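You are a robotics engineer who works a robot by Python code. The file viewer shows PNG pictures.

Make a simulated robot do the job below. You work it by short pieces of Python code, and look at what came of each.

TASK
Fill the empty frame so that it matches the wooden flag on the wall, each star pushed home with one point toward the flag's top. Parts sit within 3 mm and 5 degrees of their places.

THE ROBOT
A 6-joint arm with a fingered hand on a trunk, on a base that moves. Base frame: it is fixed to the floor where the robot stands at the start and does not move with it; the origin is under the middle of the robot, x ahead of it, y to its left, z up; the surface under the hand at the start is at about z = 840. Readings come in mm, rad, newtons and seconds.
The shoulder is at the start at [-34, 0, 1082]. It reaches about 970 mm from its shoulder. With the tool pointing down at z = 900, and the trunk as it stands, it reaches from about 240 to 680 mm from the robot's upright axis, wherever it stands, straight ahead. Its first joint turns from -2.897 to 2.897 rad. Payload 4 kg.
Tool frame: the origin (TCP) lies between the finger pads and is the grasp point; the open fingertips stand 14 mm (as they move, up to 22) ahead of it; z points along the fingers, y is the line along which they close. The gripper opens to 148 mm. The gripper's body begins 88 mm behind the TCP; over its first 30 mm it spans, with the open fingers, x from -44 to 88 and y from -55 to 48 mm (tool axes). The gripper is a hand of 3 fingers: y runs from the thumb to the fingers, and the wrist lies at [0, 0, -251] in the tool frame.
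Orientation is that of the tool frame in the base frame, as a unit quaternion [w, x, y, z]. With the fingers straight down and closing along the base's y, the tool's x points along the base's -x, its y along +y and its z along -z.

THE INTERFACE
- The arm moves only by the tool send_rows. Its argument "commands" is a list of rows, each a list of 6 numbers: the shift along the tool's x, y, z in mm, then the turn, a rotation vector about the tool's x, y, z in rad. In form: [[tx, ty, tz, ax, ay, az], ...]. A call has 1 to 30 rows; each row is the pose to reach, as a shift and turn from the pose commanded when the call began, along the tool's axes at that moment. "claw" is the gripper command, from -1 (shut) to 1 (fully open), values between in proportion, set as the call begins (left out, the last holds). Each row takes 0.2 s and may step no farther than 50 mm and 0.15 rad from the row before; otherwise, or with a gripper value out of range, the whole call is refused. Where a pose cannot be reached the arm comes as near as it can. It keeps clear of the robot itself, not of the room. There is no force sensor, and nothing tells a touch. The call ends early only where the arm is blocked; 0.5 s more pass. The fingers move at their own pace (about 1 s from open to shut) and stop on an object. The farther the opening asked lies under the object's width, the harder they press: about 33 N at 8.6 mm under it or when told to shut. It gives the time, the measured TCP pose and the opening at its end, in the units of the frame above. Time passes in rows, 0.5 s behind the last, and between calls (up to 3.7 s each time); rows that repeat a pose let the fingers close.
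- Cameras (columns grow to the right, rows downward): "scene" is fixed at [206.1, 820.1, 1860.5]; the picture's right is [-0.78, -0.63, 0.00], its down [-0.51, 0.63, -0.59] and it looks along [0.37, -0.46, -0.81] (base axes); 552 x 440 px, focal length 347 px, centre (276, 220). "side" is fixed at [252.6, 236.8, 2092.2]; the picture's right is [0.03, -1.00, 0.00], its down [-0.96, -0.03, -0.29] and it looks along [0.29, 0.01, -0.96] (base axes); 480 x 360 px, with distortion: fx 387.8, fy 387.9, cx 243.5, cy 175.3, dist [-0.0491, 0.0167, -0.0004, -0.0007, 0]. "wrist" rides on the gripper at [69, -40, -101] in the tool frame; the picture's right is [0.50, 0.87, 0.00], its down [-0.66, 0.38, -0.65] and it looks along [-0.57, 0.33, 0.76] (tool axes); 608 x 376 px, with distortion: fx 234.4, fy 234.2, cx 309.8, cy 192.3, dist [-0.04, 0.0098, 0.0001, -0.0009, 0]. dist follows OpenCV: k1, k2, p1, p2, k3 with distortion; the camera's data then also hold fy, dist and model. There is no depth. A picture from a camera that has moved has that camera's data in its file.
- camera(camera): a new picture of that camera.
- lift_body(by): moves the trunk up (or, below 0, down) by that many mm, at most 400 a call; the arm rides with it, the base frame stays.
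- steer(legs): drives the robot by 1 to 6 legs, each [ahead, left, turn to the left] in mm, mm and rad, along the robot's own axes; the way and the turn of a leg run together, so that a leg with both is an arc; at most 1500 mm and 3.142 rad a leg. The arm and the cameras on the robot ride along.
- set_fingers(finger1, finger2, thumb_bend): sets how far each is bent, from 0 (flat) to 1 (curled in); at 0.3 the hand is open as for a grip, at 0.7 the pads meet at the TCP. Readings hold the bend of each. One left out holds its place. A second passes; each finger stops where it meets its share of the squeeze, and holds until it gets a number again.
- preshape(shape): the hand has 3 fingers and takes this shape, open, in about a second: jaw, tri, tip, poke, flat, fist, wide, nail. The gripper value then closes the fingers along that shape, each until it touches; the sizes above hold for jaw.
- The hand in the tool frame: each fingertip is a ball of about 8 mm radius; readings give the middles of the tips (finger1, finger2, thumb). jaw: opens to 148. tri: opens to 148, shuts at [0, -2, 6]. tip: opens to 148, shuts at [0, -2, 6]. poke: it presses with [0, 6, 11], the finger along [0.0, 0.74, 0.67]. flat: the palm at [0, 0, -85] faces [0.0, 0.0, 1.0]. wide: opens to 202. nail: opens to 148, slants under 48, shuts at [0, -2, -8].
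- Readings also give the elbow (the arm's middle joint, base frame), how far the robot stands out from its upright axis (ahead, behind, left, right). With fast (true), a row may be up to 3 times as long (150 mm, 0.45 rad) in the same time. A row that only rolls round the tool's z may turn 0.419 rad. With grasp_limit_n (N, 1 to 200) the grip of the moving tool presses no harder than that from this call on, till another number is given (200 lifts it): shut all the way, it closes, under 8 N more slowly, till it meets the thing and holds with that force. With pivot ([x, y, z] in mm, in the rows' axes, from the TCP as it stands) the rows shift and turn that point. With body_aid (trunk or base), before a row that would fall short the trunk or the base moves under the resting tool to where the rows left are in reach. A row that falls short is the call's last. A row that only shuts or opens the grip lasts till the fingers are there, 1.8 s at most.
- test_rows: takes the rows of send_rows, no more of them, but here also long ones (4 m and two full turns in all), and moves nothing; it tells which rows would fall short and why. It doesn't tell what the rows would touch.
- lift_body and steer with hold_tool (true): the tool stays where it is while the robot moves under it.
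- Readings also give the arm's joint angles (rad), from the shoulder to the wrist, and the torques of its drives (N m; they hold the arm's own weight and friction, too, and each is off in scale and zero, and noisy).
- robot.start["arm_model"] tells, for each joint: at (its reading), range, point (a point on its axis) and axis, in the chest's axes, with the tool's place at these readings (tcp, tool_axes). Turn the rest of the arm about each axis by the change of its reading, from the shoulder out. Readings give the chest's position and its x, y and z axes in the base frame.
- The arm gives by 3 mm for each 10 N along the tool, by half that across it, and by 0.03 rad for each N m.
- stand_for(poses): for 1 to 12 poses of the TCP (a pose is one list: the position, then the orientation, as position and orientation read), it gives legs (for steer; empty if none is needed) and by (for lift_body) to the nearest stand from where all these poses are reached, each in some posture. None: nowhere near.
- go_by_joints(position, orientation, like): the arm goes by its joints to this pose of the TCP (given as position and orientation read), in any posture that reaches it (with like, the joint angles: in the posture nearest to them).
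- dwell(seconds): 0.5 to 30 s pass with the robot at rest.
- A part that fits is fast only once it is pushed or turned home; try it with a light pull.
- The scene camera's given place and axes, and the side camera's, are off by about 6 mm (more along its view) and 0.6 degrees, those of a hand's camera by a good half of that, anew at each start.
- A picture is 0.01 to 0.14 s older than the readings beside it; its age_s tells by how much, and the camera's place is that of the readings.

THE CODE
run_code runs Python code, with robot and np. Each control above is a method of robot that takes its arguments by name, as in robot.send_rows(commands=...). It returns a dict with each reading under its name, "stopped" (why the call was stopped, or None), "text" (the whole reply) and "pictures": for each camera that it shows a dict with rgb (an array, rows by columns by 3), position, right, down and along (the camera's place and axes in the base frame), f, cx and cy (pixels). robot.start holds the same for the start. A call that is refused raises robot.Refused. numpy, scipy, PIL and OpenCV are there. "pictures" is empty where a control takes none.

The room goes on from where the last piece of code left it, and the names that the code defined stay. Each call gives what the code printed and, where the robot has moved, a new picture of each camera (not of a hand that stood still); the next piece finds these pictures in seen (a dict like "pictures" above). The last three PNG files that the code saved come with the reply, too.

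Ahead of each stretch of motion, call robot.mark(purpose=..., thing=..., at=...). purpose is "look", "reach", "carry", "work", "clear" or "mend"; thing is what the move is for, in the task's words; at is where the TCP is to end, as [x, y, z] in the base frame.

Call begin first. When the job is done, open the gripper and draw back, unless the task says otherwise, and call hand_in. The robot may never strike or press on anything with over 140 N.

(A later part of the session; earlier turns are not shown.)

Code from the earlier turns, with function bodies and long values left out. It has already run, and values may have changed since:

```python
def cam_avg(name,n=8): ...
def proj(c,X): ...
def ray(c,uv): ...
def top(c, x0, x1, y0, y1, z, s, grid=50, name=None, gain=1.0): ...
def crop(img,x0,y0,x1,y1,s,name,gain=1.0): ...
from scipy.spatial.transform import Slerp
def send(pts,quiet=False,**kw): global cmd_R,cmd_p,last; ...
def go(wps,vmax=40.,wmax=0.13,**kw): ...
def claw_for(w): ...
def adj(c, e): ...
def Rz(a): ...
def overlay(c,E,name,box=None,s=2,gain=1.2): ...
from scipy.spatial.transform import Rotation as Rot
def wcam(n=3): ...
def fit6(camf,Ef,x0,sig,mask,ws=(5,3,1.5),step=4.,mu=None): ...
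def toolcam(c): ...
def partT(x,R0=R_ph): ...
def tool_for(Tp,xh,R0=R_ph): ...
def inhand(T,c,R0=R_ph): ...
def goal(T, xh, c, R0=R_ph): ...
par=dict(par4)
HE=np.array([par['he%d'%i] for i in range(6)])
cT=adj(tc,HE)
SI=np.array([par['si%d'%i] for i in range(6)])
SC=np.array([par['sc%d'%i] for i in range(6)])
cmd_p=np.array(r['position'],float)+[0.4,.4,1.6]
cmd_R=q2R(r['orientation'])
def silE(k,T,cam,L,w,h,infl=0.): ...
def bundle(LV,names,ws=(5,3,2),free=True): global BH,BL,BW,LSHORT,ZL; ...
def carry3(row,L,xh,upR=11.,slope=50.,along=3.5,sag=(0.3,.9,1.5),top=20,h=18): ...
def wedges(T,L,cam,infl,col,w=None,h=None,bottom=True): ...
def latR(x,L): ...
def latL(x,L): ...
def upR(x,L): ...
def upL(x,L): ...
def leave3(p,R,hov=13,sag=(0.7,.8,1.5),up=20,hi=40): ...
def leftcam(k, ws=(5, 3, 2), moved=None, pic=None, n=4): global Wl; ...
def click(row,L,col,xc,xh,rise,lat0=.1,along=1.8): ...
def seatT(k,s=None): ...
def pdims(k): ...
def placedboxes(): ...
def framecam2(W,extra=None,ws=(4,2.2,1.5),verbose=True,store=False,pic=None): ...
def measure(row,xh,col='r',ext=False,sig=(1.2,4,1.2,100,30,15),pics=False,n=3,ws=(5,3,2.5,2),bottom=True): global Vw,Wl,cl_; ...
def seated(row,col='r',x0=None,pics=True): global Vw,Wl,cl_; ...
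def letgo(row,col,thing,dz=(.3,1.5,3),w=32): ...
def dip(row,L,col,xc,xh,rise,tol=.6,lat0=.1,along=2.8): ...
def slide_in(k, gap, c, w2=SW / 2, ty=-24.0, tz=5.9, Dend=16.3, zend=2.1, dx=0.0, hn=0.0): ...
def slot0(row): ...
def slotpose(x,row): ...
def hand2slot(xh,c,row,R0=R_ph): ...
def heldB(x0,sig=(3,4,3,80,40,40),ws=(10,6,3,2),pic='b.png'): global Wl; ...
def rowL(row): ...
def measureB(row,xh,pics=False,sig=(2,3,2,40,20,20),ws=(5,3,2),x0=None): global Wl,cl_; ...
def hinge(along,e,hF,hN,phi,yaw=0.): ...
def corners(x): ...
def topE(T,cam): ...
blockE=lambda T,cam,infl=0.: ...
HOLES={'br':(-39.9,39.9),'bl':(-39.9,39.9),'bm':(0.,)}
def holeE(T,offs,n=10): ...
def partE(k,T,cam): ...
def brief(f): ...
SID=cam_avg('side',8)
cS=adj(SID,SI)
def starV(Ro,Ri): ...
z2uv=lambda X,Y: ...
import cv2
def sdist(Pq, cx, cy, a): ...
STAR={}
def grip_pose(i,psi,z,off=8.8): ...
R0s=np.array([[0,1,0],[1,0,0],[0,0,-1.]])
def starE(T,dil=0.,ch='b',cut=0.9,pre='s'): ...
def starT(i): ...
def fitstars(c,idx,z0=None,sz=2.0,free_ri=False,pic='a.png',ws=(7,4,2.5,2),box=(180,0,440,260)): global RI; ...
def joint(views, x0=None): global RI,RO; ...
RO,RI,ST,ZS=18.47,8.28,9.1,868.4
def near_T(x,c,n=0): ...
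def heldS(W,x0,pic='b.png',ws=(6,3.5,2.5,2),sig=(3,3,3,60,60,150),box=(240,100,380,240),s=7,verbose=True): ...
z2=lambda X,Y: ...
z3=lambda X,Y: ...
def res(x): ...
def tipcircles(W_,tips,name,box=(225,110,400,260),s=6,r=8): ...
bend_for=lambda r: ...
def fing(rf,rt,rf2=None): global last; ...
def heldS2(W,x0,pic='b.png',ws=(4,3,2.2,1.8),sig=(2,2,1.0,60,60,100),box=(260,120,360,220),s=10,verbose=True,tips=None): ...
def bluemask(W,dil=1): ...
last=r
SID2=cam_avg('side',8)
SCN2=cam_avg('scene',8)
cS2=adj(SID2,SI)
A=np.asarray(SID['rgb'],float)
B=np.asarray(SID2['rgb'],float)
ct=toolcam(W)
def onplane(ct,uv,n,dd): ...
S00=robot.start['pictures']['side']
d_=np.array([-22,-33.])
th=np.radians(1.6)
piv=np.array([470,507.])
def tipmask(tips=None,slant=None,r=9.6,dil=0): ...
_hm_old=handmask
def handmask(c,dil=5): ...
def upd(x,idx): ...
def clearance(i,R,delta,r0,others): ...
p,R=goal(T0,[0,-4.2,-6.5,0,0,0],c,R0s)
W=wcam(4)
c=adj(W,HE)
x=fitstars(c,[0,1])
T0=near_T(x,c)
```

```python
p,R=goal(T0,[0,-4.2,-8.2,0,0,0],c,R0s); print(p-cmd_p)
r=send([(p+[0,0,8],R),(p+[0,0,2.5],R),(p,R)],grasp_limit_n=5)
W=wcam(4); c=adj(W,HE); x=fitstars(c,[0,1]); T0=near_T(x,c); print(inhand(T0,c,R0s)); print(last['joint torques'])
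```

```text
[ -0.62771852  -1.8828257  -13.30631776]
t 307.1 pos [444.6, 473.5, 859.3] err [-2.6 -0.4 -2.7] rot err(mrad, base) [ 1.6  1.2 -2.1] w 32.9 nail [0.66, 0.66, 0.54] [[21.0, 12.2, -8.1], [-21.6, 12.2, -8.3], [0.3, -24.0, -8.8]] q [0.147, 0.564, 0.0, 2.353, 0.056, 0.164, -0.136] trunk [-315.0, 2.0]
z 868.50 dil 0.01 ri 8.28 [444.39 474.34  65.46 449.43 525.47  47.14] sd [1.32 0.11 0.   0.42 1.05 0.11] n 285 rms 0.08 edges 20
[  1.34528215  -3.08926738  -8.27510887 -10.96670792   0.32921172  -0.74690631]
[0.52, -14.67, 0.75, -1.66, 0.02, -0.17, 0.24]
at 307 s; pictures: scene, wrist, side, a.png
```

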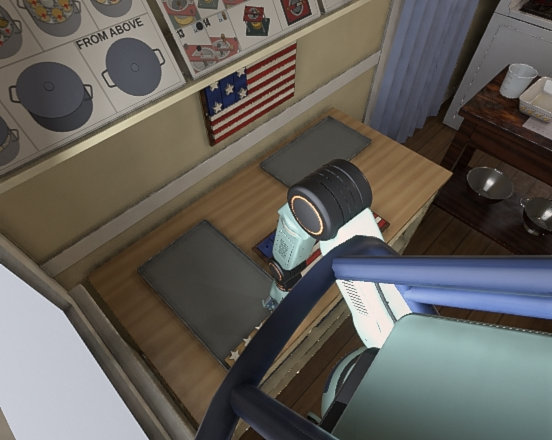

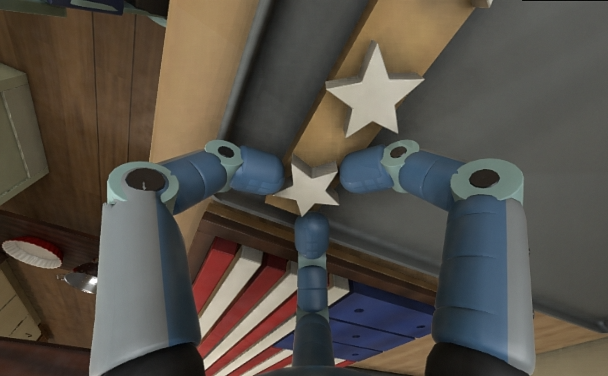

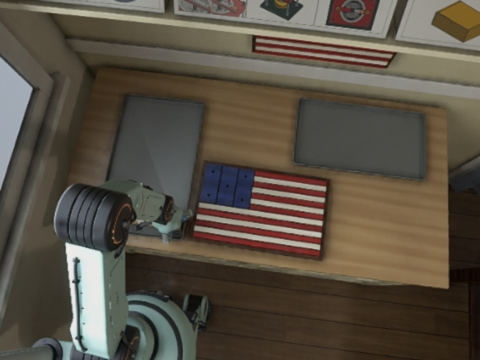

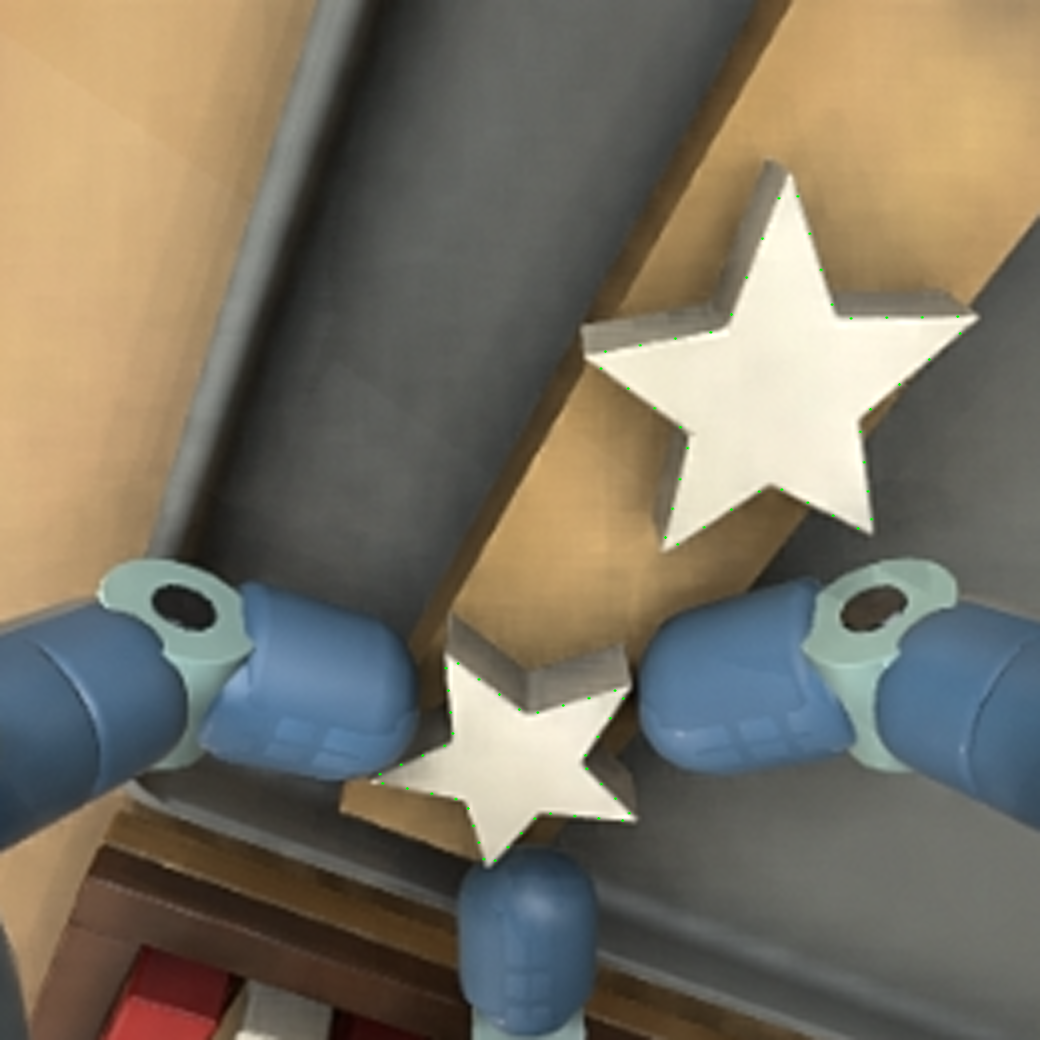

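```python
p,R=goal(T0,[0.2,-4.2,-9.7,0,0,0],c,R0s); R=cmd_R; print(p-cmd_p)
r=send([(p,R)])
W=wcam(4); c=adj(W,HE); x=fitstars(c,[0,1],pic=None); T0=near_T(x,c); xh=inhand(T0,c,R0s); print(xh); print(last['joint torques'])
if abs(xh[0])<1.3 and -5.6<xh[1]<-3 and xh[2]<-8.9:
    r=send([(cmd_p,cmd_R)],claw=-1,grasp_limit_n=5)
    W=wcam(4); c=adj(W,HE)
    xh=heldS(W,xh,ws=(5,3,2.2,1.8),sig=(2,2,1.5,100,100,80),box=(255,130,365,240),s=9)
```

```text
[ 1.32591418  1.00574637 -1.39195954]
t 307.5 pos [446.9, 473.8, 859.0] err [-1.7 -1.1 -1.6] rot err(mrad, base) [-2.7  0.  -4.9] w 32.9 nail [0.66, 0.66, 0.54] [[21.0, 12.2, -8.1], [-21.6, 12.2, -8.3], [0.3, -24.0, -8.8]] q [0.141, 0.567, 0.0, 2.349, 0.052, 0.164, -0.127] trunk [-315.0, 2.0]
z 868.72 dil 0.03 ri 8.28 [443.3  474.28  65.33 448.45 525.54  47.02] sd [1.32 0.11 0.   0.39 1.07 0.11] n 279 rms 0.10 edges 20
[ -0.3211661   -4.43362011  -8.86719425 -10.78726549  -0.9409573   -1.31408144]
[0.43, -13.76, 0.65, -2.19, 0.05, -0.07, 0.18]
at 308 s; pictures: scene, wrist, side
```

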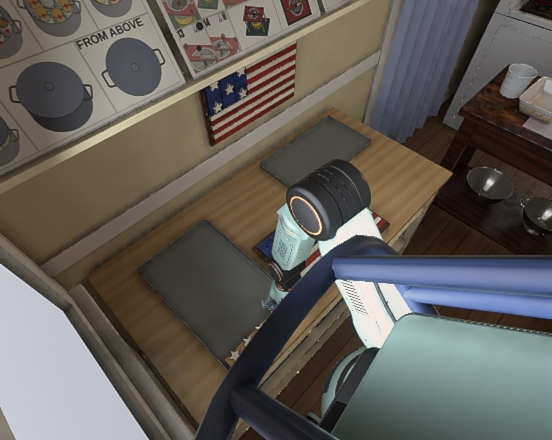

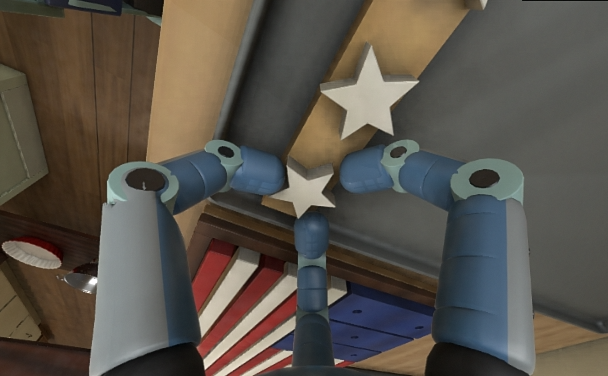

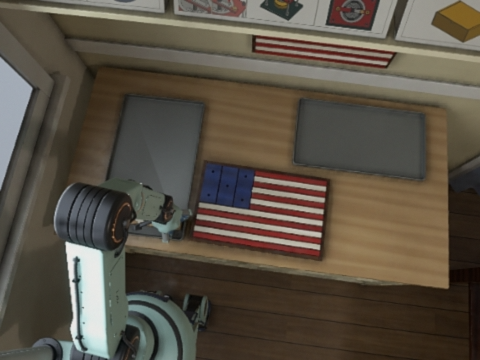

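```python
r=send([(cmd_p-[0,0,0.9],cmd_R)])
W=wcam(3); c=adj(W,HE); x=fitstars(c,[0,1],pic=None); T0=near_T(x,c); xh=inhand(T0,c,R0s); print(xh); print(last['joint torques'])
r=send([(cmd_p,cmd_R)],claw=-1,grasp_limit_n=5)
W=wcam(4); c=adj(W,HE)
crop(W['rgb'],255,130,365,240,9,'a.png',1.5)
xh=heldS(W,xh,ws=(5,3,2.2,1.8),sig=(2,2,1.5,100,100,80),box=(255,130,365,240),s=9)
```

```text
t 308.0 pos [447.4, 473.4, 858.6] err [-1.2 -1.5 -1.1] rot err(mrad, base) [ 0.1 -0.1 -3.4] w 33.1 nail [0.66, 0.66, 0.54] [[21.0, 12.2, -8.1], [-21.6, 12.2, -8.3], [0.3, -24.0, -8.8]] q [0.143, 0.569, 0.0, 2.347, 0.054, 0.162, -0.131] trunk [-315.0, 2.0]
z 868.78 dil 0.03 ri 8.28 [443.21 474.25  65.34 448.39 525.5   47.01] sd [1.31 0.11 0.   0.39 1.06 0.11] n 277 rms 0.09 edges 20
[ 0.05401671 -4.95312271 -9.28681374 -9.53901463 -1.17987706 -0.56101032]
[0.16, -13.56, 0.68, -1.4, 0.06, -0.1, 0.22]
t 309.1 pos [447.4, 473.7, 858.5] err [-1.2 -1.2 -1.2] rot err(mrad, base) [ 0.1 -0.1 -3.4] w 23.2 nail [0.72, 0.69, 0.55] [[11.9, 7.9, -7.8], [-16.9, 10.4, -8.5], [-0.4, -22.8, -7.9]] q [0.141, 0.569, 0.0, 2.347, 0.056, 0.162, -0.133] trunk [-315.0, 2.0]
star in hand [ -0.58  -5.27  -8.97 -17.61 -17.84 -55.78] n 96 rms 0.08 {'s0': 11, 's1': 3, 's2': 15, 's3': 17, 's4': 1, 's5': 1, 's6': 16, 's7': 12, 's8': 4, 's9': 16}
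at 309 s; pictures: scene, wrist, side, a.png, b.png
```

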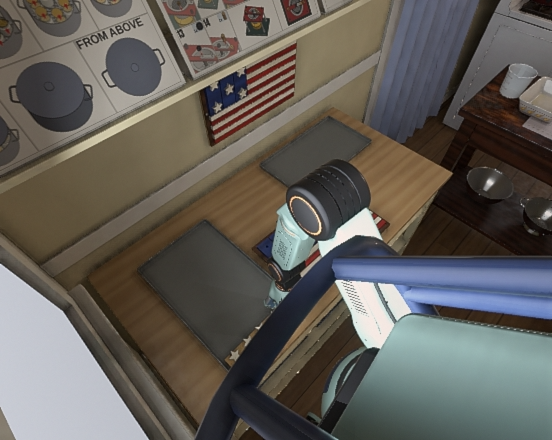

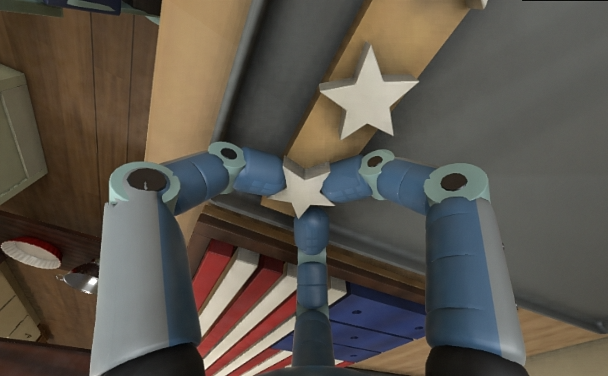

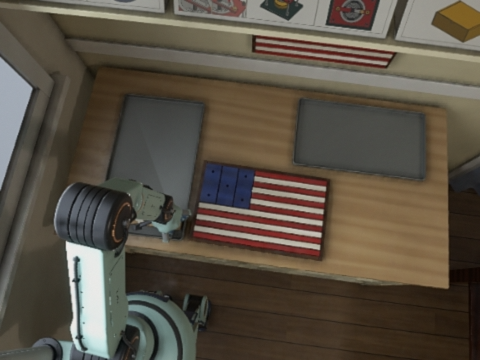

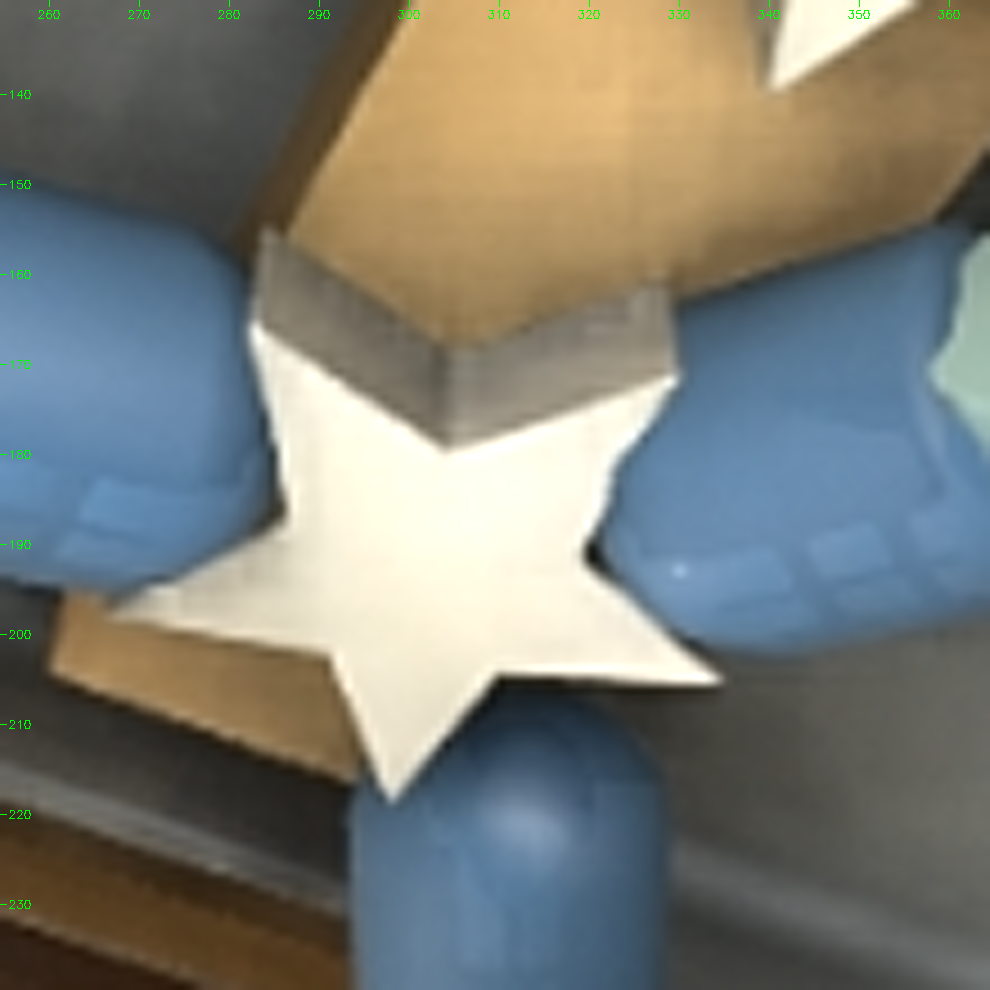

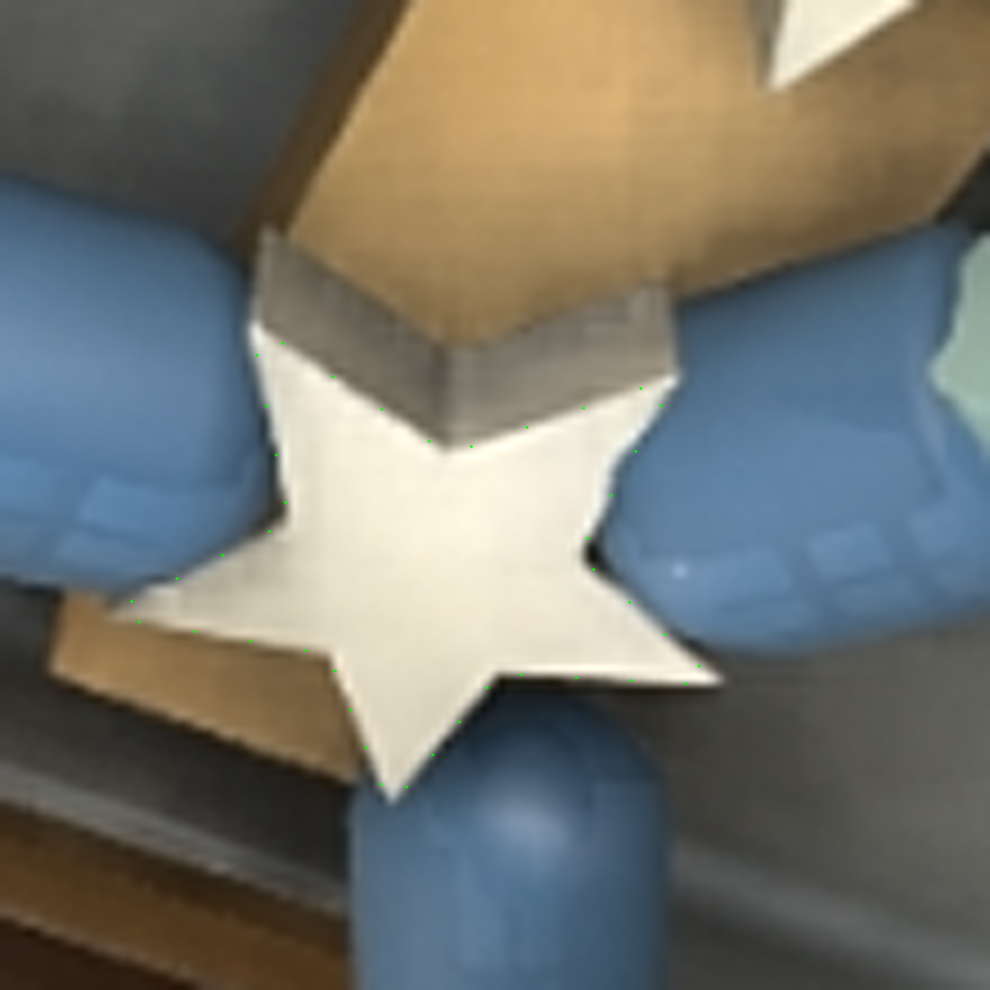

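```python
robot.mark(purpose='carry',thing='star',at=[float(v) for v in cmd_p+[0,0,22]])
p0=cmd_p.copy()
r=send([(p0+[0,0,3],cmd_R),(p0+[0,0,8],cmd_R)])
W=wcam(4); c=adj(W,HE)
xh1=heldS(W,xh,ws=(5,3,2.2,1.8),sig=(2,2,1.5,100,100,80),box=(255,130,365,240),s=9)
if abs(xh1[2]-xh[2])<1.5 and np.hypot(*xh1[3:5])<120:
    r=send([(p0+[0,0,15],cmd_R),(p0+[0,0,23],cmd_R)])
    W=wcam(6); c=adj(W,HE)
    xh=heldS(W,xh1,ws=(5,3,2.2,1.8),sig=(2,2,1.5,100,100,80),box=(255,130,365,240),s=9)
    crop(W['rgb'],270,135,340,205,14,'a.png',1.5)
```

```text
t 310.0 pos [447.1, 475.7, 865.0] err [-1.5  0.8 -2.7] rot err(mrad, base) [ 0.1 -0.1 -3.4] w 20.2 nail [0.73, 0.72, 0.56] [[9.7, 7.6, -9.2], [-13.2, 8.5, -10.3], [0.5, -20.8, -7.7]] q [0.141, 0.548, 0.0, 2.353, 0.049, 0.178, -0.124] trunk [-315.0, 2.0]
star in hand [ -1.18  -4.78  -9.28  -9.15 -24.68 -14.21] n 62 rms 0.24 {'s2': 13, 's3': 14, 's6': 16, 's7': 12, 's9': 7}
t 310.9 pos [446.9, 473.7, 881.6] err [-1.7 -1.2 -1.1] rot err(mrad, base) [-1.2  1.3 -3.4] w 20.1 nail [0.73, 0.72, 0.56] [[10.9, 8.3, -9.0], [-13.2, 8.5, -10.3], [0.5, -20.8, -7.7]] q [0.143, 0.501, 0.0, 2.358, 0.04, 0.222, -0.115] trunk [-315.0, 2.0]
star in hand [ -2.04  -4.41  -8.06 -10.44 -35.24 -23.48] n 67 rms 0.10 {'s0': 3, 's1': 1, 's2': 16, 's3': 13, 's6': 16, 's7': 11, 's9': 7}
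at 311 s; pictures: scene, wrist, side, b.png, a.png
```

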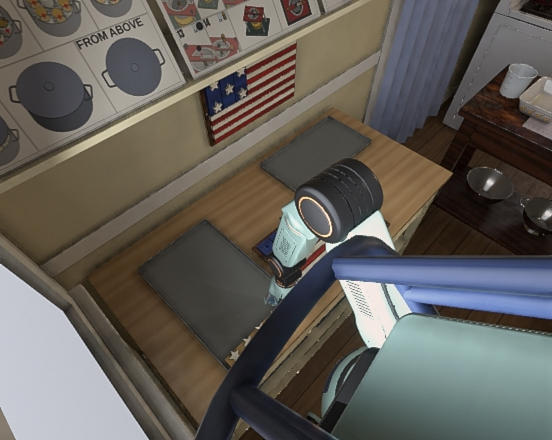

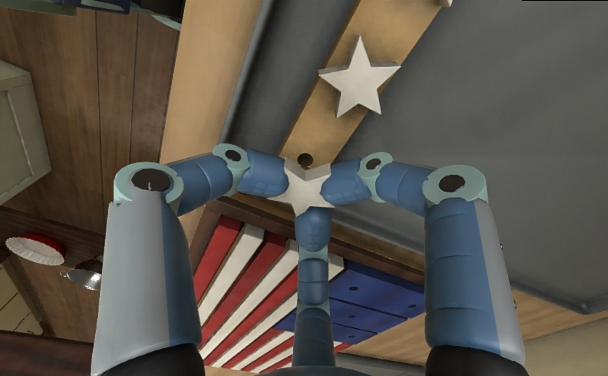

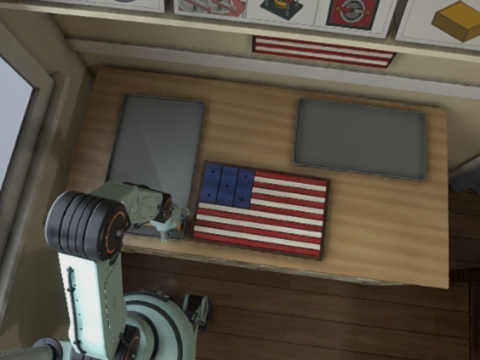

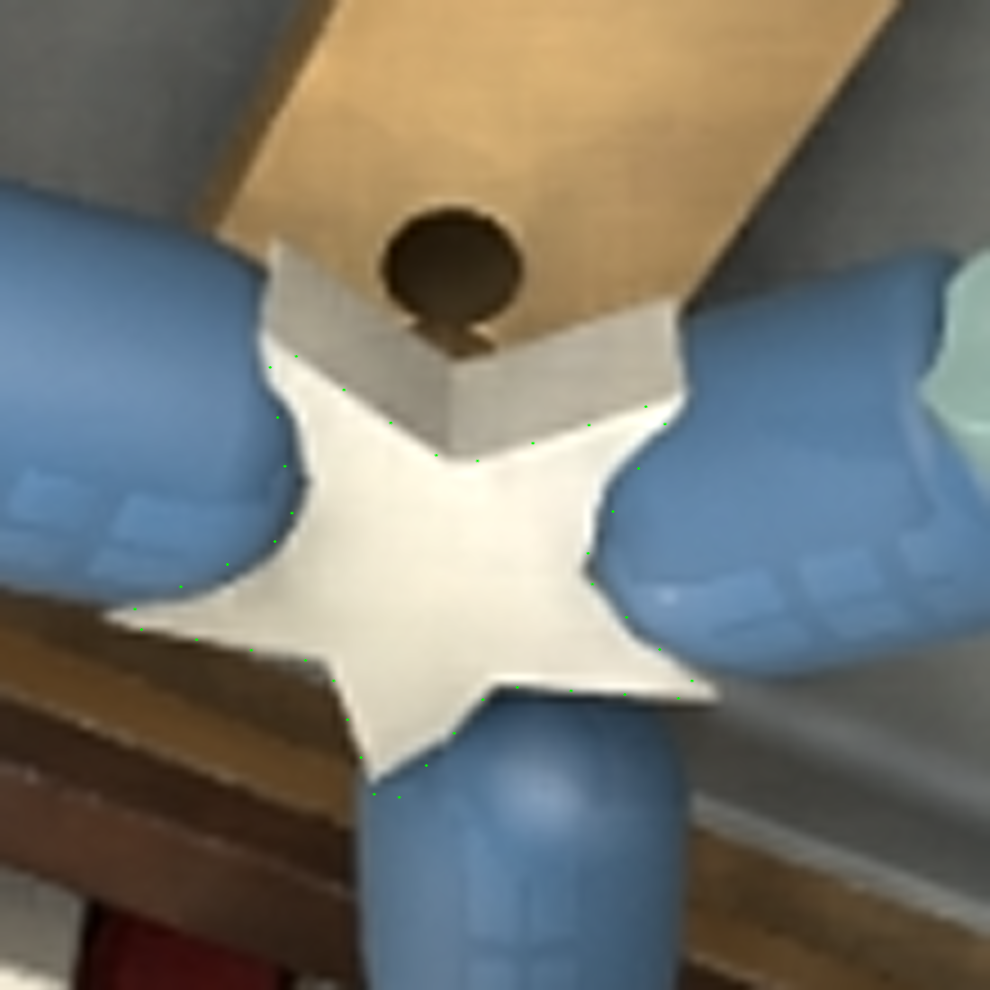

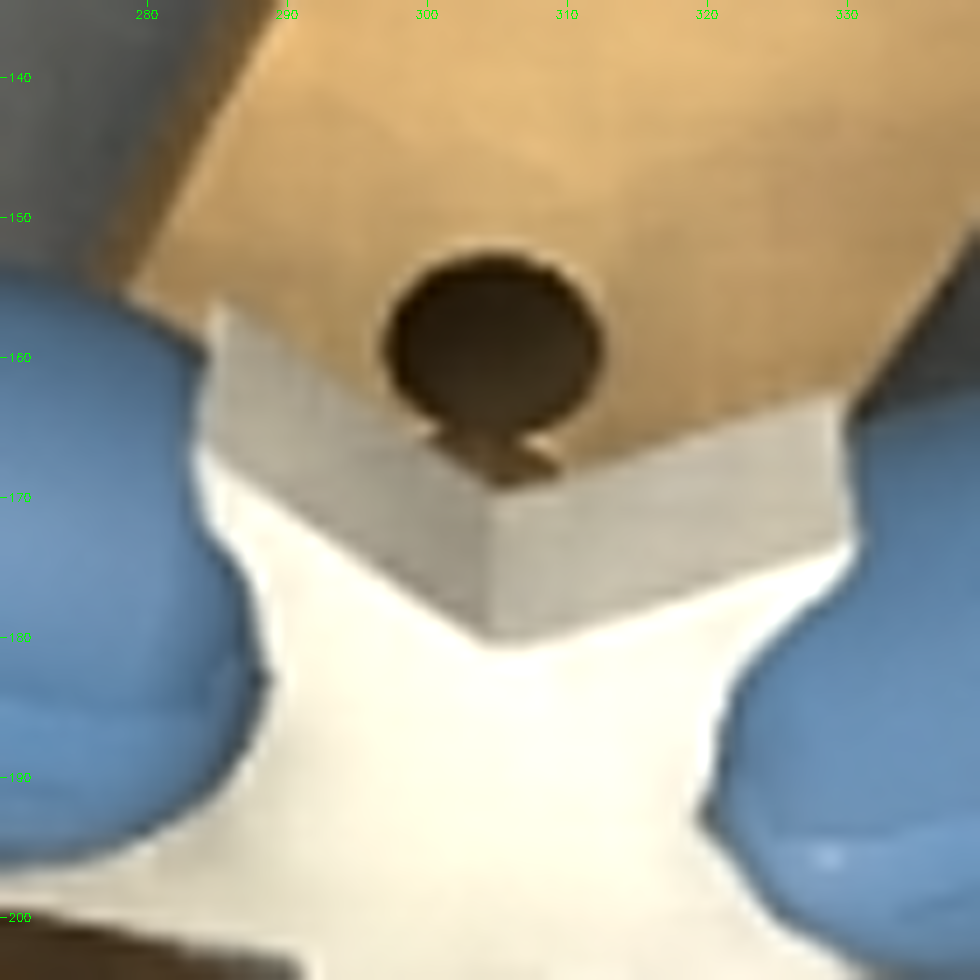

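```python
def starE2(T,ch='b'):
    p,R=T; E=starE(T,ch=ch); V=starV(RO,RI)
    for i in (2,3):
        A,B=V[i],V[i+1]; e=(B-A)/np.linalg.norm(B-A)
        a,b=(1.5,4.5) if i==2 else (4.5,1.5)
        E['b%d'%i]=(p+R@(A+e*a-[0,0,ST]),p+R@(B-e*b-[0,0,ST]),R@np.array([0,0,1.]),'b',1)
    return E
def heldS(W,x0,pic='b.png',ws=(4,3,2.2,1.8),sig=(2,2,1.5,80,80,80),box=(255,130,365,240),s=9,verbose=True,r=8.7,mu=None):
    ct=toolcam(W); m=tipmask(r=r)
    Ef=lambda x:starE2(partT(x,R0s))
    x,sd,D=fit6(lambda x:ct,Ef,np.array(x0,float),sig,m,ws=ws,step=1.2,mu=mu)
    a=np.concatenate(list(D.values()))
    if verbose: print('star in hand',x.round(2),'n',len(a),'rms %.2f'%a.std(),' '.join('%s:%d/%.2f'%(k,len(v),v.mean()) for k,v in D.items()))
    if pic: overlay(ct,Ef(x),pic,box,s,1.2)
    return x
xa=heldS(W,xh,pic=None)
W2=wcam(6); xb=heldS(W2,xa)
r_=robot.camera(camera='wrist'); print(r_['text'][:600])
ct=toolcam(W2); Ts=partT(xb,R0s)
for rp in (3,3.5,4):
  for Lp in (10,12,14):
    a=np.linspace(0,2*np.pi,90); X=Ts[0]+(np.c_[rp*np.cos(a),rp*np.sin(a),np.full(90,-ST-Lp)])@Ts[1].T; uv=proj(ct,X); k=uv[:,1].argmin(); print(rp,Lp,uv[k].round(1),np.ptp(uv[:,0]).round(1))
```

```text
star in hand [ -0.89  -5.08  -9.5   -7.39 -14.59 -26.62] n 116 rms 0.34 s0:14/-0.56 s1:4/-0.69 s2:17/-0.09 s3:15/0.08 s5:2/-0.71 s6:16/0.08 s7:11/-0.14 s8:1/-0.01 s9:16/0.03 b2:12/0.14 b3:8/0.05
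star in hand [ -0.81  -5.12  -9.6   -7.49 -13.31 -27.02] n 116 rms 0.34 s0:14/-0.58 s1:4/-0.70 s2:17/-0.09 s3:15/0.09 s5:2/-0.71 s6:16/0.07 s7:11/-0.15 s8:1/-0.03 s9:16/0.02 b2:12/0.13 b3:8/0.03
taken
3 10 [302.9 167.7] 10.8
3 12 [303.  165.7] 10.7
3 14 [303.1 163.7] 10.6
3.5 10 [302.9 166.9] 12.6
3.5 12 [303.  164.9] 12.5
3.5 14 [303.1 162.9] 12.3
4 10 [302.9 166.2] 14.4
4 12 [303.  164.1] 14.3
4 14 [303.1 162.2] 14.1
at 311 s; pictures: b.png
```

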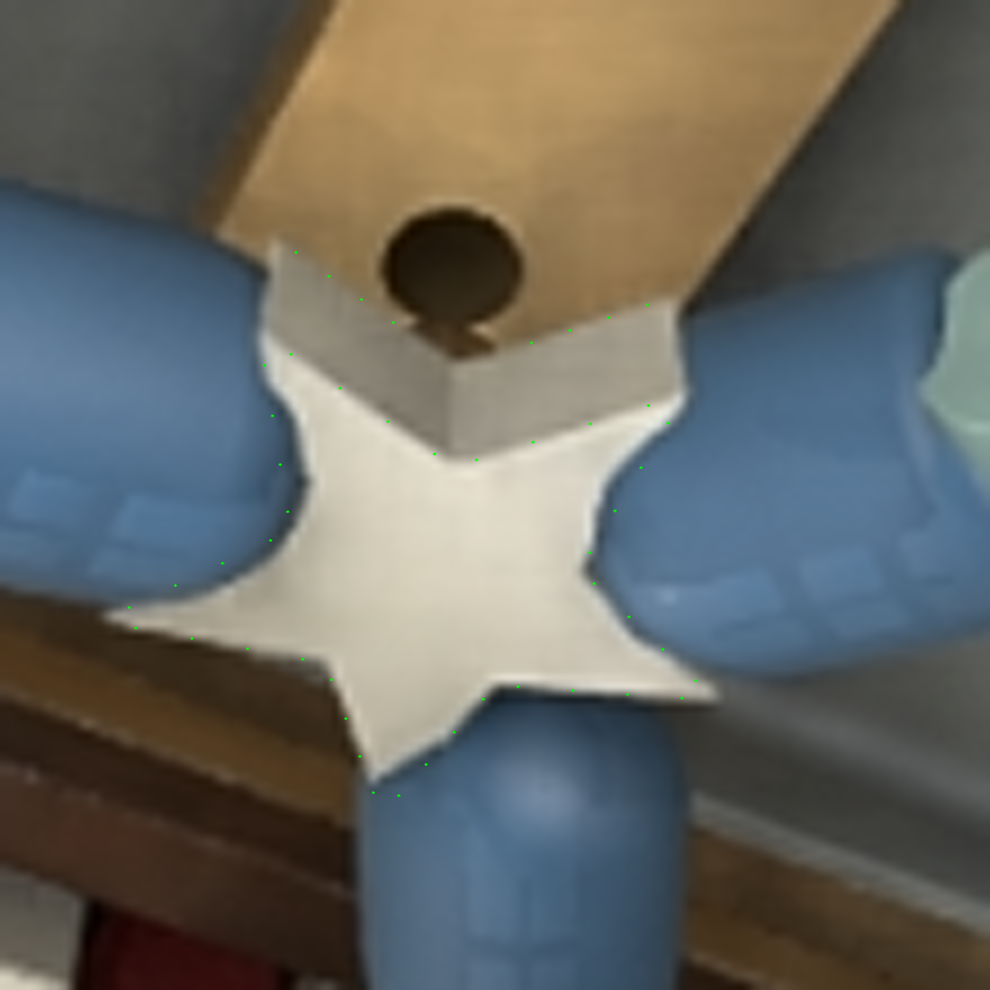

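```python
xh=heldS(W2,xb,r=9.8,pic=None)
xh=heldS(W2,xh,r=9.8,pic=None,mu=[-0.8,-4.8,-9.0,0,0,0],sig=(.6,2,.8,40,40,80))
LP,RP=12.0,4.0
UP=par['fa'] if isinstance(par,dict) else None
print(par)
def holeT(k,j,s=None):
    p_,R_=seatT(k,s); return p_+R_[:,0]*HOLES[k][j]
YAWUP=-0.1238
def starGoal(k,j,up,psi_k=0,dxy=(0,0)):
    # pose of star with its bottom 'up' mm above the block
    return (holeT(k,j)+[dxy[0],dxy[1],ST+up],Rz(YAWUP+psi_k*2*np.pi/5))
def carryS(p,R,h=16,top=12,v=30):
    p0=cmd_p.copy(); u=p-p0; u[2]=0; D=np.linalg.norm(u); u/=D
    sl=Slerp([0,1],Rot.from_matrix([cmd_R,R])); Rt=lambda t:sl(t).as_matrix()
    return [(p0+u*4+[0,0,h*.45],Rt(0.0),10),(p0+u*20+[0,0,h*.9],Rt(.05),18),(p0+u*46+[0,0,h],Rt(.15),27),(p-u*44+[0,0,top],Rt(.88),v+4),(p-u*18+[0,0,top*.8],Rt(.97),27),(p-u*3+[0,0,top*.35],R,17),(p,R,8)]
p,R=tool_for(starGoal('bm',0,LP+5),xh,R0s); print(p,R)
robot.mark(purpose='carry',thing='star',at=[float(v) for v in p-[0,0,LP+5]])
r=go(carryS(p+[1.5,1,1.2],R))
W=wcam(6); xh=heldS(W,xh,r=9.8,mu=[-0.8,-4.8,-9.0,0,0,0],sig=(.6,2,.8,40,40,80))
crop(W['rgb'],270,135,340,205,14,'a.png',1.5)
```

```text
star in hand [ -0.55  -5.16  -9.91  -5.   -11.59 -28.79] n 84 rms 0.13 s0:2/-0.62 s1:1/-0.38 s2:15/-0.05 s3:12/0.05 s6:16/0.00 s7:10/-0.04 s9:8/0.05 b2:12/0.07 b3:8/-0.04
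star in hand [ -0.66  -5.12  -9.77  -3.88 -13.15 -27.35] n 85 rms 0.13 s0:2/-0.59 s1:1/-0.34 s2:15/-0.05 s3:12/0.04 s6:16/0.02 s7:11/-0.04 s9:8/0.07 b2:12/0.09 b3:8/-0.01
{'fx': np.float64(649.4645660106428), 'fy': np.float64(372.60300182664866), 'fz': np.float64(849.2747372827596), 'fa': np.float64(-123.75733225676582), 'Lf': np.float64(400.05062163666963), 'pt': np.float64(18.95740150667235), 'cw': 160.5, 'hr': np.float64(3.8615892446008853), 'rw': np.float64(12.596575898823616), 'rh': np.float64(7.2686841008482554), 'g': np.float64(0.9803538539567253), 'sw': np.float64(15.707989298571484), 'sh': np.float64(17.299611464734546), 'zt': np.float64(860.1476244222383), 'LL': np.float64(400.2065104560673), 'R1x': np.float64(748.7963070071042), 'R1y': np.float64(-129.63259864314023), 'R1a': np.float64(-93.21145657267942), 'W1x': np.float64(752.4692390321751), 'W1y': np.float64(-159.49076903930512), 'W1a': np.float64(-92.30078615542624), 'R2x': np.float64(778.7334582316017), 'R2y': np.float64(-142.0866868591081), 'R2a': np.float64(-95.6183184444877), 'R3x': np.float64(736.575726521493), 'R3y': np.float64(-131.36485621092123), 'R3a': np.float64(-90.93810861654615), 'W2x': np.float64(701.6260621168204), 'W2y': np.float64(-135.99907275723655), 'W2a': np.float64(-96.52534417113787), 'W3x': np.float64(656.4846953880498), 'W3y': np.float64(-154.46280258151862), 'W3a': np.float64(-95.7050977789639), 'he0': np.float64(-0.6250692894161041), 'he1': np.float64(-2.023543905640311), 'he2': np.float64(4.8363711951107895), 'he3': np.float64(-0.4941372449897969), 'he4': np.float64(-2.618324230273607), 'he5': np.float64(7.193247039475524), 'si0': np.float64(0.05634967535397431), 'si1': np.float64(-1.7082423391167099), 'si2': np.float64(3.2717955538409162), 'si3': np.float64(-7.73942218011915),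 'si4': np.float64(-0.377010230104739), 'si5': np.float64(2.2405016068893127), 'sc0': np.float64(2.2431278933668133), 'sc1': np.float64(-6.776616506104498), 'sc2': np.float64(3.8419631494012605), 'sc3': np.float64(2.3419132134932292), 'sc4': np.float64(0.4739686321124653), 'sc5': np.float64(-0.9301172092614375), 'W0_0': np.float64(-0.15066152958780235), 'W0_1': np.float64(-0.07925661293022346), 'W0_2': np.float64(-0.8111819555890928), 'W0_3': np.float64(-0.28108501827002796), 'W0_4': np.float64(-2.3156664188013676), 'W0_5': np.float64(0.13671567364022053), 'W1_0': np.float64(0.40848439064532394), 'W1_1': np.float64(-0.08642830501125454), 'W1_2': np.float64(1.2088832201336566), 'W1_3': np.float64(2.274232170396791), 'W1_4': np.float64(-0.3291611587732104), 'W1_5': np.float64(-0.03862208824201904), 'W2_0': np.float64(-0.5258842812686562), 'W2_1': np.float64(-0.4082139062718002), 'W2_2': np.float64(-0.9419401652389875), 'W2_3': np.float64(1.8423566578698818), 'W2_4': np.float64(-0.5036628700984528), 'W2_5': np.float64(1.0211536117815934), 'W3_0': np.float64(0.9000531414287735), 'W3_1': np.float64(0.5224297147777845), 'W3_2': np.float64(0.5437557387898085), 'W3_3': np.float64(0.7473283776101245), 'W3_4': np.float64(1.0576131777449889), 'W3_5': np.float64(-1.8395823210454352), 'W4_0': np.float64(0.900096577616654), 'W4_1': np.float64(0.3066817514440407), 'W4_2': np.float64(-0.6194766343250057), 'W4_3': np.float64(0.2580802974804893), 'W4_4': np.float64(0.03319564051038135), 'W4_5': np.float64(-0.9546669714447797), 't': np.float64(2.320094677308989), 'c1': np.float64(53.872027993549175), 'c2': np.float64(108.02960141421191), 'c3': np.float64(161.97433204900884), 'W7_0': np.float64(0.2243957951392612), 'W7_1': np.float64(0.87095945837677), 'W7_2': np.float64(-0.372481277346227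), 'W7_3': np.float64(-2.5002258524522887), 'W7_4': np.float64(-0.6096361980922438), 'W7_5': np.float64(0.3033178923623108), 'gbW': np.float64(0.4883065909479531), 'gbS': np.float64(0.6937374613631264), 'gbC': np.float64(0.15326327019252978), 'sbS': np.float64(-2.029856504293495), 'sbC': np.float64(-2.590540817884326), 'W5_0': np.float64(-0.6294142766529026), 'W5_1': np.float64(0.22143173927236742), 'W5_2': np.float64(-0.2599251819943762), 'W5_3': np.float64(0.91950903803776), 'W5_4': np.float64(-0.07041709540836277), 'W5_5': np.float64(-2.6927477347972455), 'W8_0': np.float64(-0.7243230458334698), 'W8_1': np.float64(-1.1351369154867417), 'W8_2': np.float64(0.17119829671680845), 'W8_3': np.float64(0.7706219714626701), 'W8_4': np.float64(0.513840177911227), 'W8_5': np.float64(0.3441690602570227), 'W9_0': np.float64(-0.33152699250051776), 'W9_1': np.float64(-0.9886506303999589), 'W9_2': np.float64(-0.10717146129887899), 'W9_3': np.float64(-2.963365531236433), 'W9_4': np.float64(1.160275815002883), 'W9_5': np.float64(3.5536958481026923), 'rb': np.float64(0.7714464680289945), 'pxb': 0.0, 'ibWR': np.float64(-0.44621739500892343), 'ibWW': np.float64(-0.06729790944122882), 'ibSR': np.float64(-1.068350760901428), 'ibSW': np.float64(-0.7291265698706874), 'ibCR': np.float64(-1.2013381225395505), 'ibCW': np.float64(-0.7260000064868928)}
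[578.19385538 300.74642034 882.79657244] [[ 0.15058462  0.98859502 -0.00204022]
 [ 0.98851034 -0.15054374  0.01356036]
 [ 0.01309856 -0.00405876 -0.99990597]]
t 313.3 pos [577.9, 300.6, 884.5] err [-1.8 -1.1  0.5] rot err(mrad, base) [-4.9  0.2 -4.6] w 19.1 nail [0.73, 0.71, 0.56] [[10.9, 8.3, -9.0], [-13.2, 8.5, -9.0], [0.5, -20.8, -7.7]] q [0.428, 0.749, 0.0, 1.717, 0.063, 0.618, -0.374] trunk [-315.0, 2.0]
star in hand [  0.09  -5.16 -10.31  -2.17   6.   -42.47] n 84 rms 0.10 s0:1/-0.57 s2:15/-0.01 s3:12/-0.02 s6:16/0.04 s7:10/-0.01 s9:6/0.05 b2:12/0.05 b3:12/0.08
at 313 s; pictures: scene, wrist, side, b.png, a.png
```

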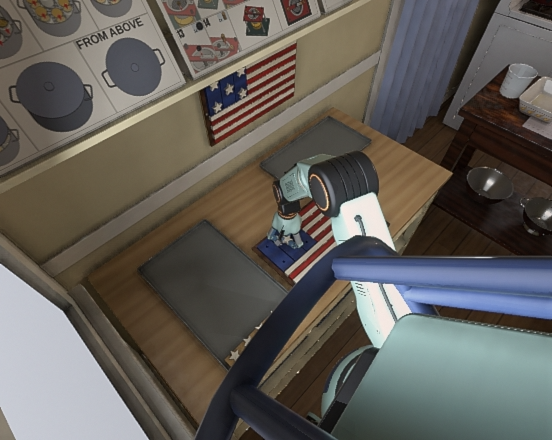

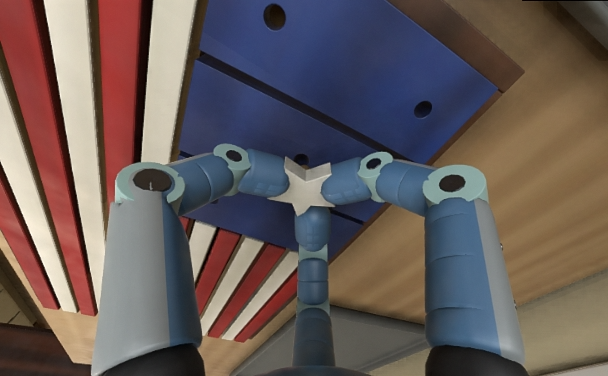

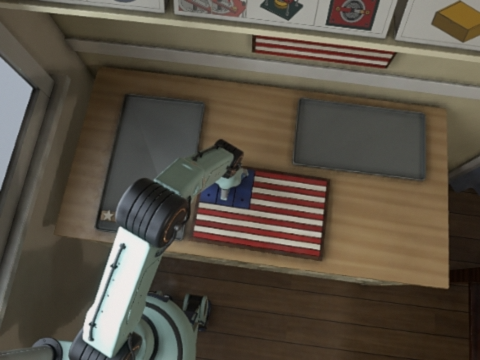

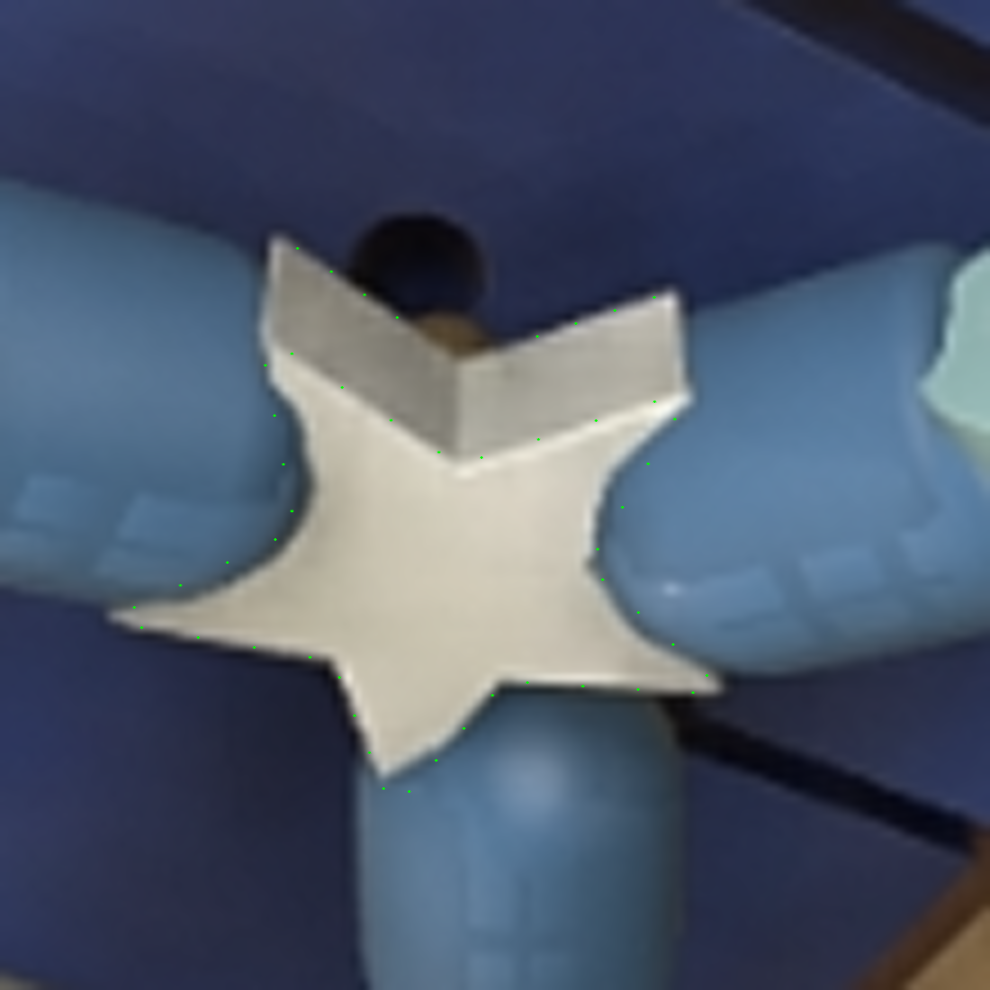

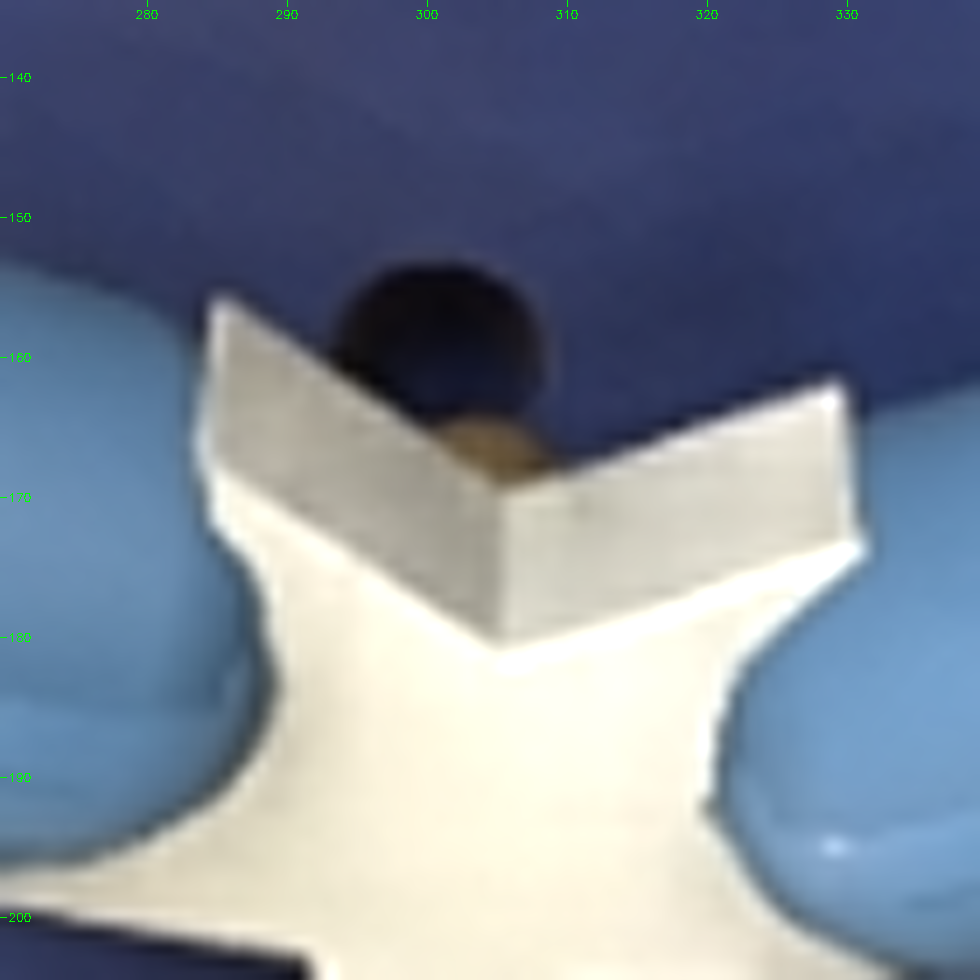

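```python
RP=3.5
def pegE(T,lp=None,rp=None,cam=None,span=(-50,50),n=6):
    p,R=T; lp=LP if lp is None else lp; rp=RP if rp is None else rp
    c0_=p+R@[0,0,-ST-lp]; v=R.T@(cam-c0_); a0=np.arctan2(v[1],v[0]); E={}
    for k,a in enumerate(a0+np.radians(np.linspace(span[0],span[1],n))):
        e=np.array([np.cos(a),np.sin(a),0]); t=np.array([-e[1],e[0],0]); m=rp*e
        E['p%d'%k]=(c0_+R@(m-.25*t),c0_+R@(m+.25*t),-R@e,'r',1)
    return E
def heldP(W,x0,pic='b.png',ws=(3.5,2.5,2,1.6),mu=None,sig=(.5,2,.6,40,40,80),fitL=False,peg=True,span=(-18,48)):
    ct=toolcam(W); m=tipmask(r=9.9)
    def Ef(x):
        T=partT(x[:6],R0s); E=starE(T,dil=x[6]); V=starV(RO,RI); p,R=T
        for k in ('s0','s1','s4','s5','s8'): E.pop(k)
        for i in (2,3):
            A,B=V[i],V[i+1]; e=(B-A)/np.linalg.norm(B-A); n=np.array([-e[1],e[0],0]); a,b=(1.5,4.5) if i==2 else (4.5,1.5)
            E['b%d'%i]=(p+R@(A+e*a-n*x[7]-[0,0,ST]),p+R@(B-e*b-n*x[7]-[0,0,ST]),R@np.array([0,0,1.]),'b',1)
        if peg: E.update(pegE(T,lp=x[8],cam=ct['position'],span=span))
        return E
    mu=np.r_[x0[:6] if mu is None else mu,0.03,0.03,LP]
    x,sd,D=fit6(lambda x:ct,Ef,np.r_[x0[:6],0,0,LP],np.r_[sig,.15,.4,3 if fitL else .5]*5,m,ws=ws,step=1.2,mu=mu)
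    a=np.concatenate(list(D.values()))
    print('star in hand',x.round(2),'n',len(a),'rms %.2f'%a.std(),' '.join('%s:%d/%.2f'%(k,len(v),v.mean()) for k,v in D.items()))
    if pic: overlay(ct,Ef(x),pic,(270,135,340,215),12,1.3)
    return x
xx=heldP(W,xh,mu=[-0.5,-5,-9.5,0,0,0],sig=(.15,1,.15,15,15,30),fitL=True)
xx2=heldP(W,xh,mu=[-0.5,-5,-9.5,0,0,0],sig=(.5,1,.5,15,15,30),fitL=True,pic=None)
def starmask(W,xh,dil=3):
    ct=toolcam(W); p,R=partT(xh[:6],R0s); V=starV(RO,RI); m=np.zeros((376,608),np.uint8)
    for dz in np.linspace(0,ST,6): cv2.fillPoly(m,[np.round(proj(ct,p+(V-[0,0,dz])@R.T)*8).astype(np.int32)],1,cv2.LINE_8,3)
    a=np.linspace(0,2*np.pi,24)
    for dz in np.linspace(ST,ST+LP,6): cv2.fillPoly(m,[np.round(proj(ct,p+np.c_[RP*np.cos(a),RP*np.sin(a),np.full(24,-dz)]@R.T)*8).astype(np.int32)],1,cv2.LINE_8,3)
    return cv2.dilate(m,np.ones((2*dil+1,2*dil+1),np.uint8))>0
cF=framecam2(W,mask=handmask(W,3)|starmask(W,xx),verbose=2,pic='a.png')
```

```text
star in hand [ -0.55  -4.86  -9.55  -2.29 -23.78 -34.9   -0.12   0.19  12.41] n 91 rms 0.11 s2:14/0.04 s3:12/-0.02 s6:16/-0.01 s7:8/-0.03 s9:5/0.06 b2:12/-0.03 b3:12/0.04 p0:2/-0.01 p1:2/-0.04 p2:2/-0.16 p3:2/-0.09 p4:2/0.29 p5:2/0.40
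star in hand [ -0.48  -4.89  -9.63  -2.35 -23.81 -34.91  -0.13   0.18  12.39] n 91 rms 0.11 s2:14/0.04 s3:12/-0.02 s6:16/-0.01 s7:8/-0.03 s9:5/0.06 b2:12/-0.03 b3:12/0.04 p0:2/-0.01 p1:2/-0.04 p2:2/-0.16 p3:2/-0.09 p4:2/0.29 p5:2/0.41
frame cam [ 1.01  0.65  0.05 -1.02 -0.55 -0.45] [0.16 0.12 0.05 0.63 0.62 0.53] 34 440 mad 0.11
{9: [0.0, 0.16, -0.77], 11: [0.04, -0.18, -1.0], 10: [0.05, -0.14, 0.1], 13: [0.04, -0.03, 0.14], 12: [0.34, -0.12, -0.09], 8: [0.0, -0.12, 0.46], 1: [-0.0, 0.28, 0.09], 3: [0.09, 0.22, 0.47], 5: [-0.08, 0.14, 3.07], 7: [0.0, 0.0, 0.0], 6: [0.0, 0.04, -0.77], 2: [0.04, -0.14, 1.13], 'br': [-0.36, 0.36, -0.75], 'bm': [0.35, -0.18, -0.01], 'bl': [-0.28, -1.18, -2.03], 4: [0.01, 0.01, -0.31]}
FTa:22/0.09 FLa:12/0.04 9st1:21/0.01 11st1:37/0.01 10st1:32/-0.00 13st1:12/0.01 13et-1:2/-0.02 12st1:21/-0.02 12et-1:2/0.03 8st1:20/-0.00 1st-1:8/-0.01 1et-1:2/-0.01 3st-1:16/-0.00 3et-1:2/-0.03 5st-1:12/-0.01 6st1:3/0.35 6st-1:8/-0.12 2st-1:11/0.05 2et-1:2/0.08 brsR:16/-0.27 brsL:4/0.16 brsF:5/-0.16 brh1_3:1/-0.19 brh1_4:1/-0.11 brh1_5:2/-0.22 bmsR:3/0.00 bmsL:29/-0.00 bmsN:10/0.02 bmsF:2/-0.16 bmh0_0:1/-0.16 bmh0_6:2/-0.42 bmh0_7:2/-0.21 bmh0_8:2/-0.16 bmh0_9:2/-0.08 blsR:29/0.17 blsL:18/-0.14 blsN:6/0.01 blsF:8/-0.15 blh0_0:2/0.07 blh0_1:2/0.03 blh0_2:2/-0.22 blh0_3:2/-0.37 blh0_4:2/-0.54 blh0_5:2/-0.21 blh0_6:2/-0.08 blh0_7:2/0.13 blh0_8:2/0.06 blh0_9:2/0.05 blh1_0:2/0.21 blh1_1:2/0.09 blh1_2:2/0.17 blh1_3:2/0.12 blh1_4:2/0.09 blh1_5:2/0.04 blh1_6:2/-0.02 blh1_7:2/-0.30 4st-1:15/0.01 4et-1:1/0.03
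at 313 s; pictures: b.png, a.png
```

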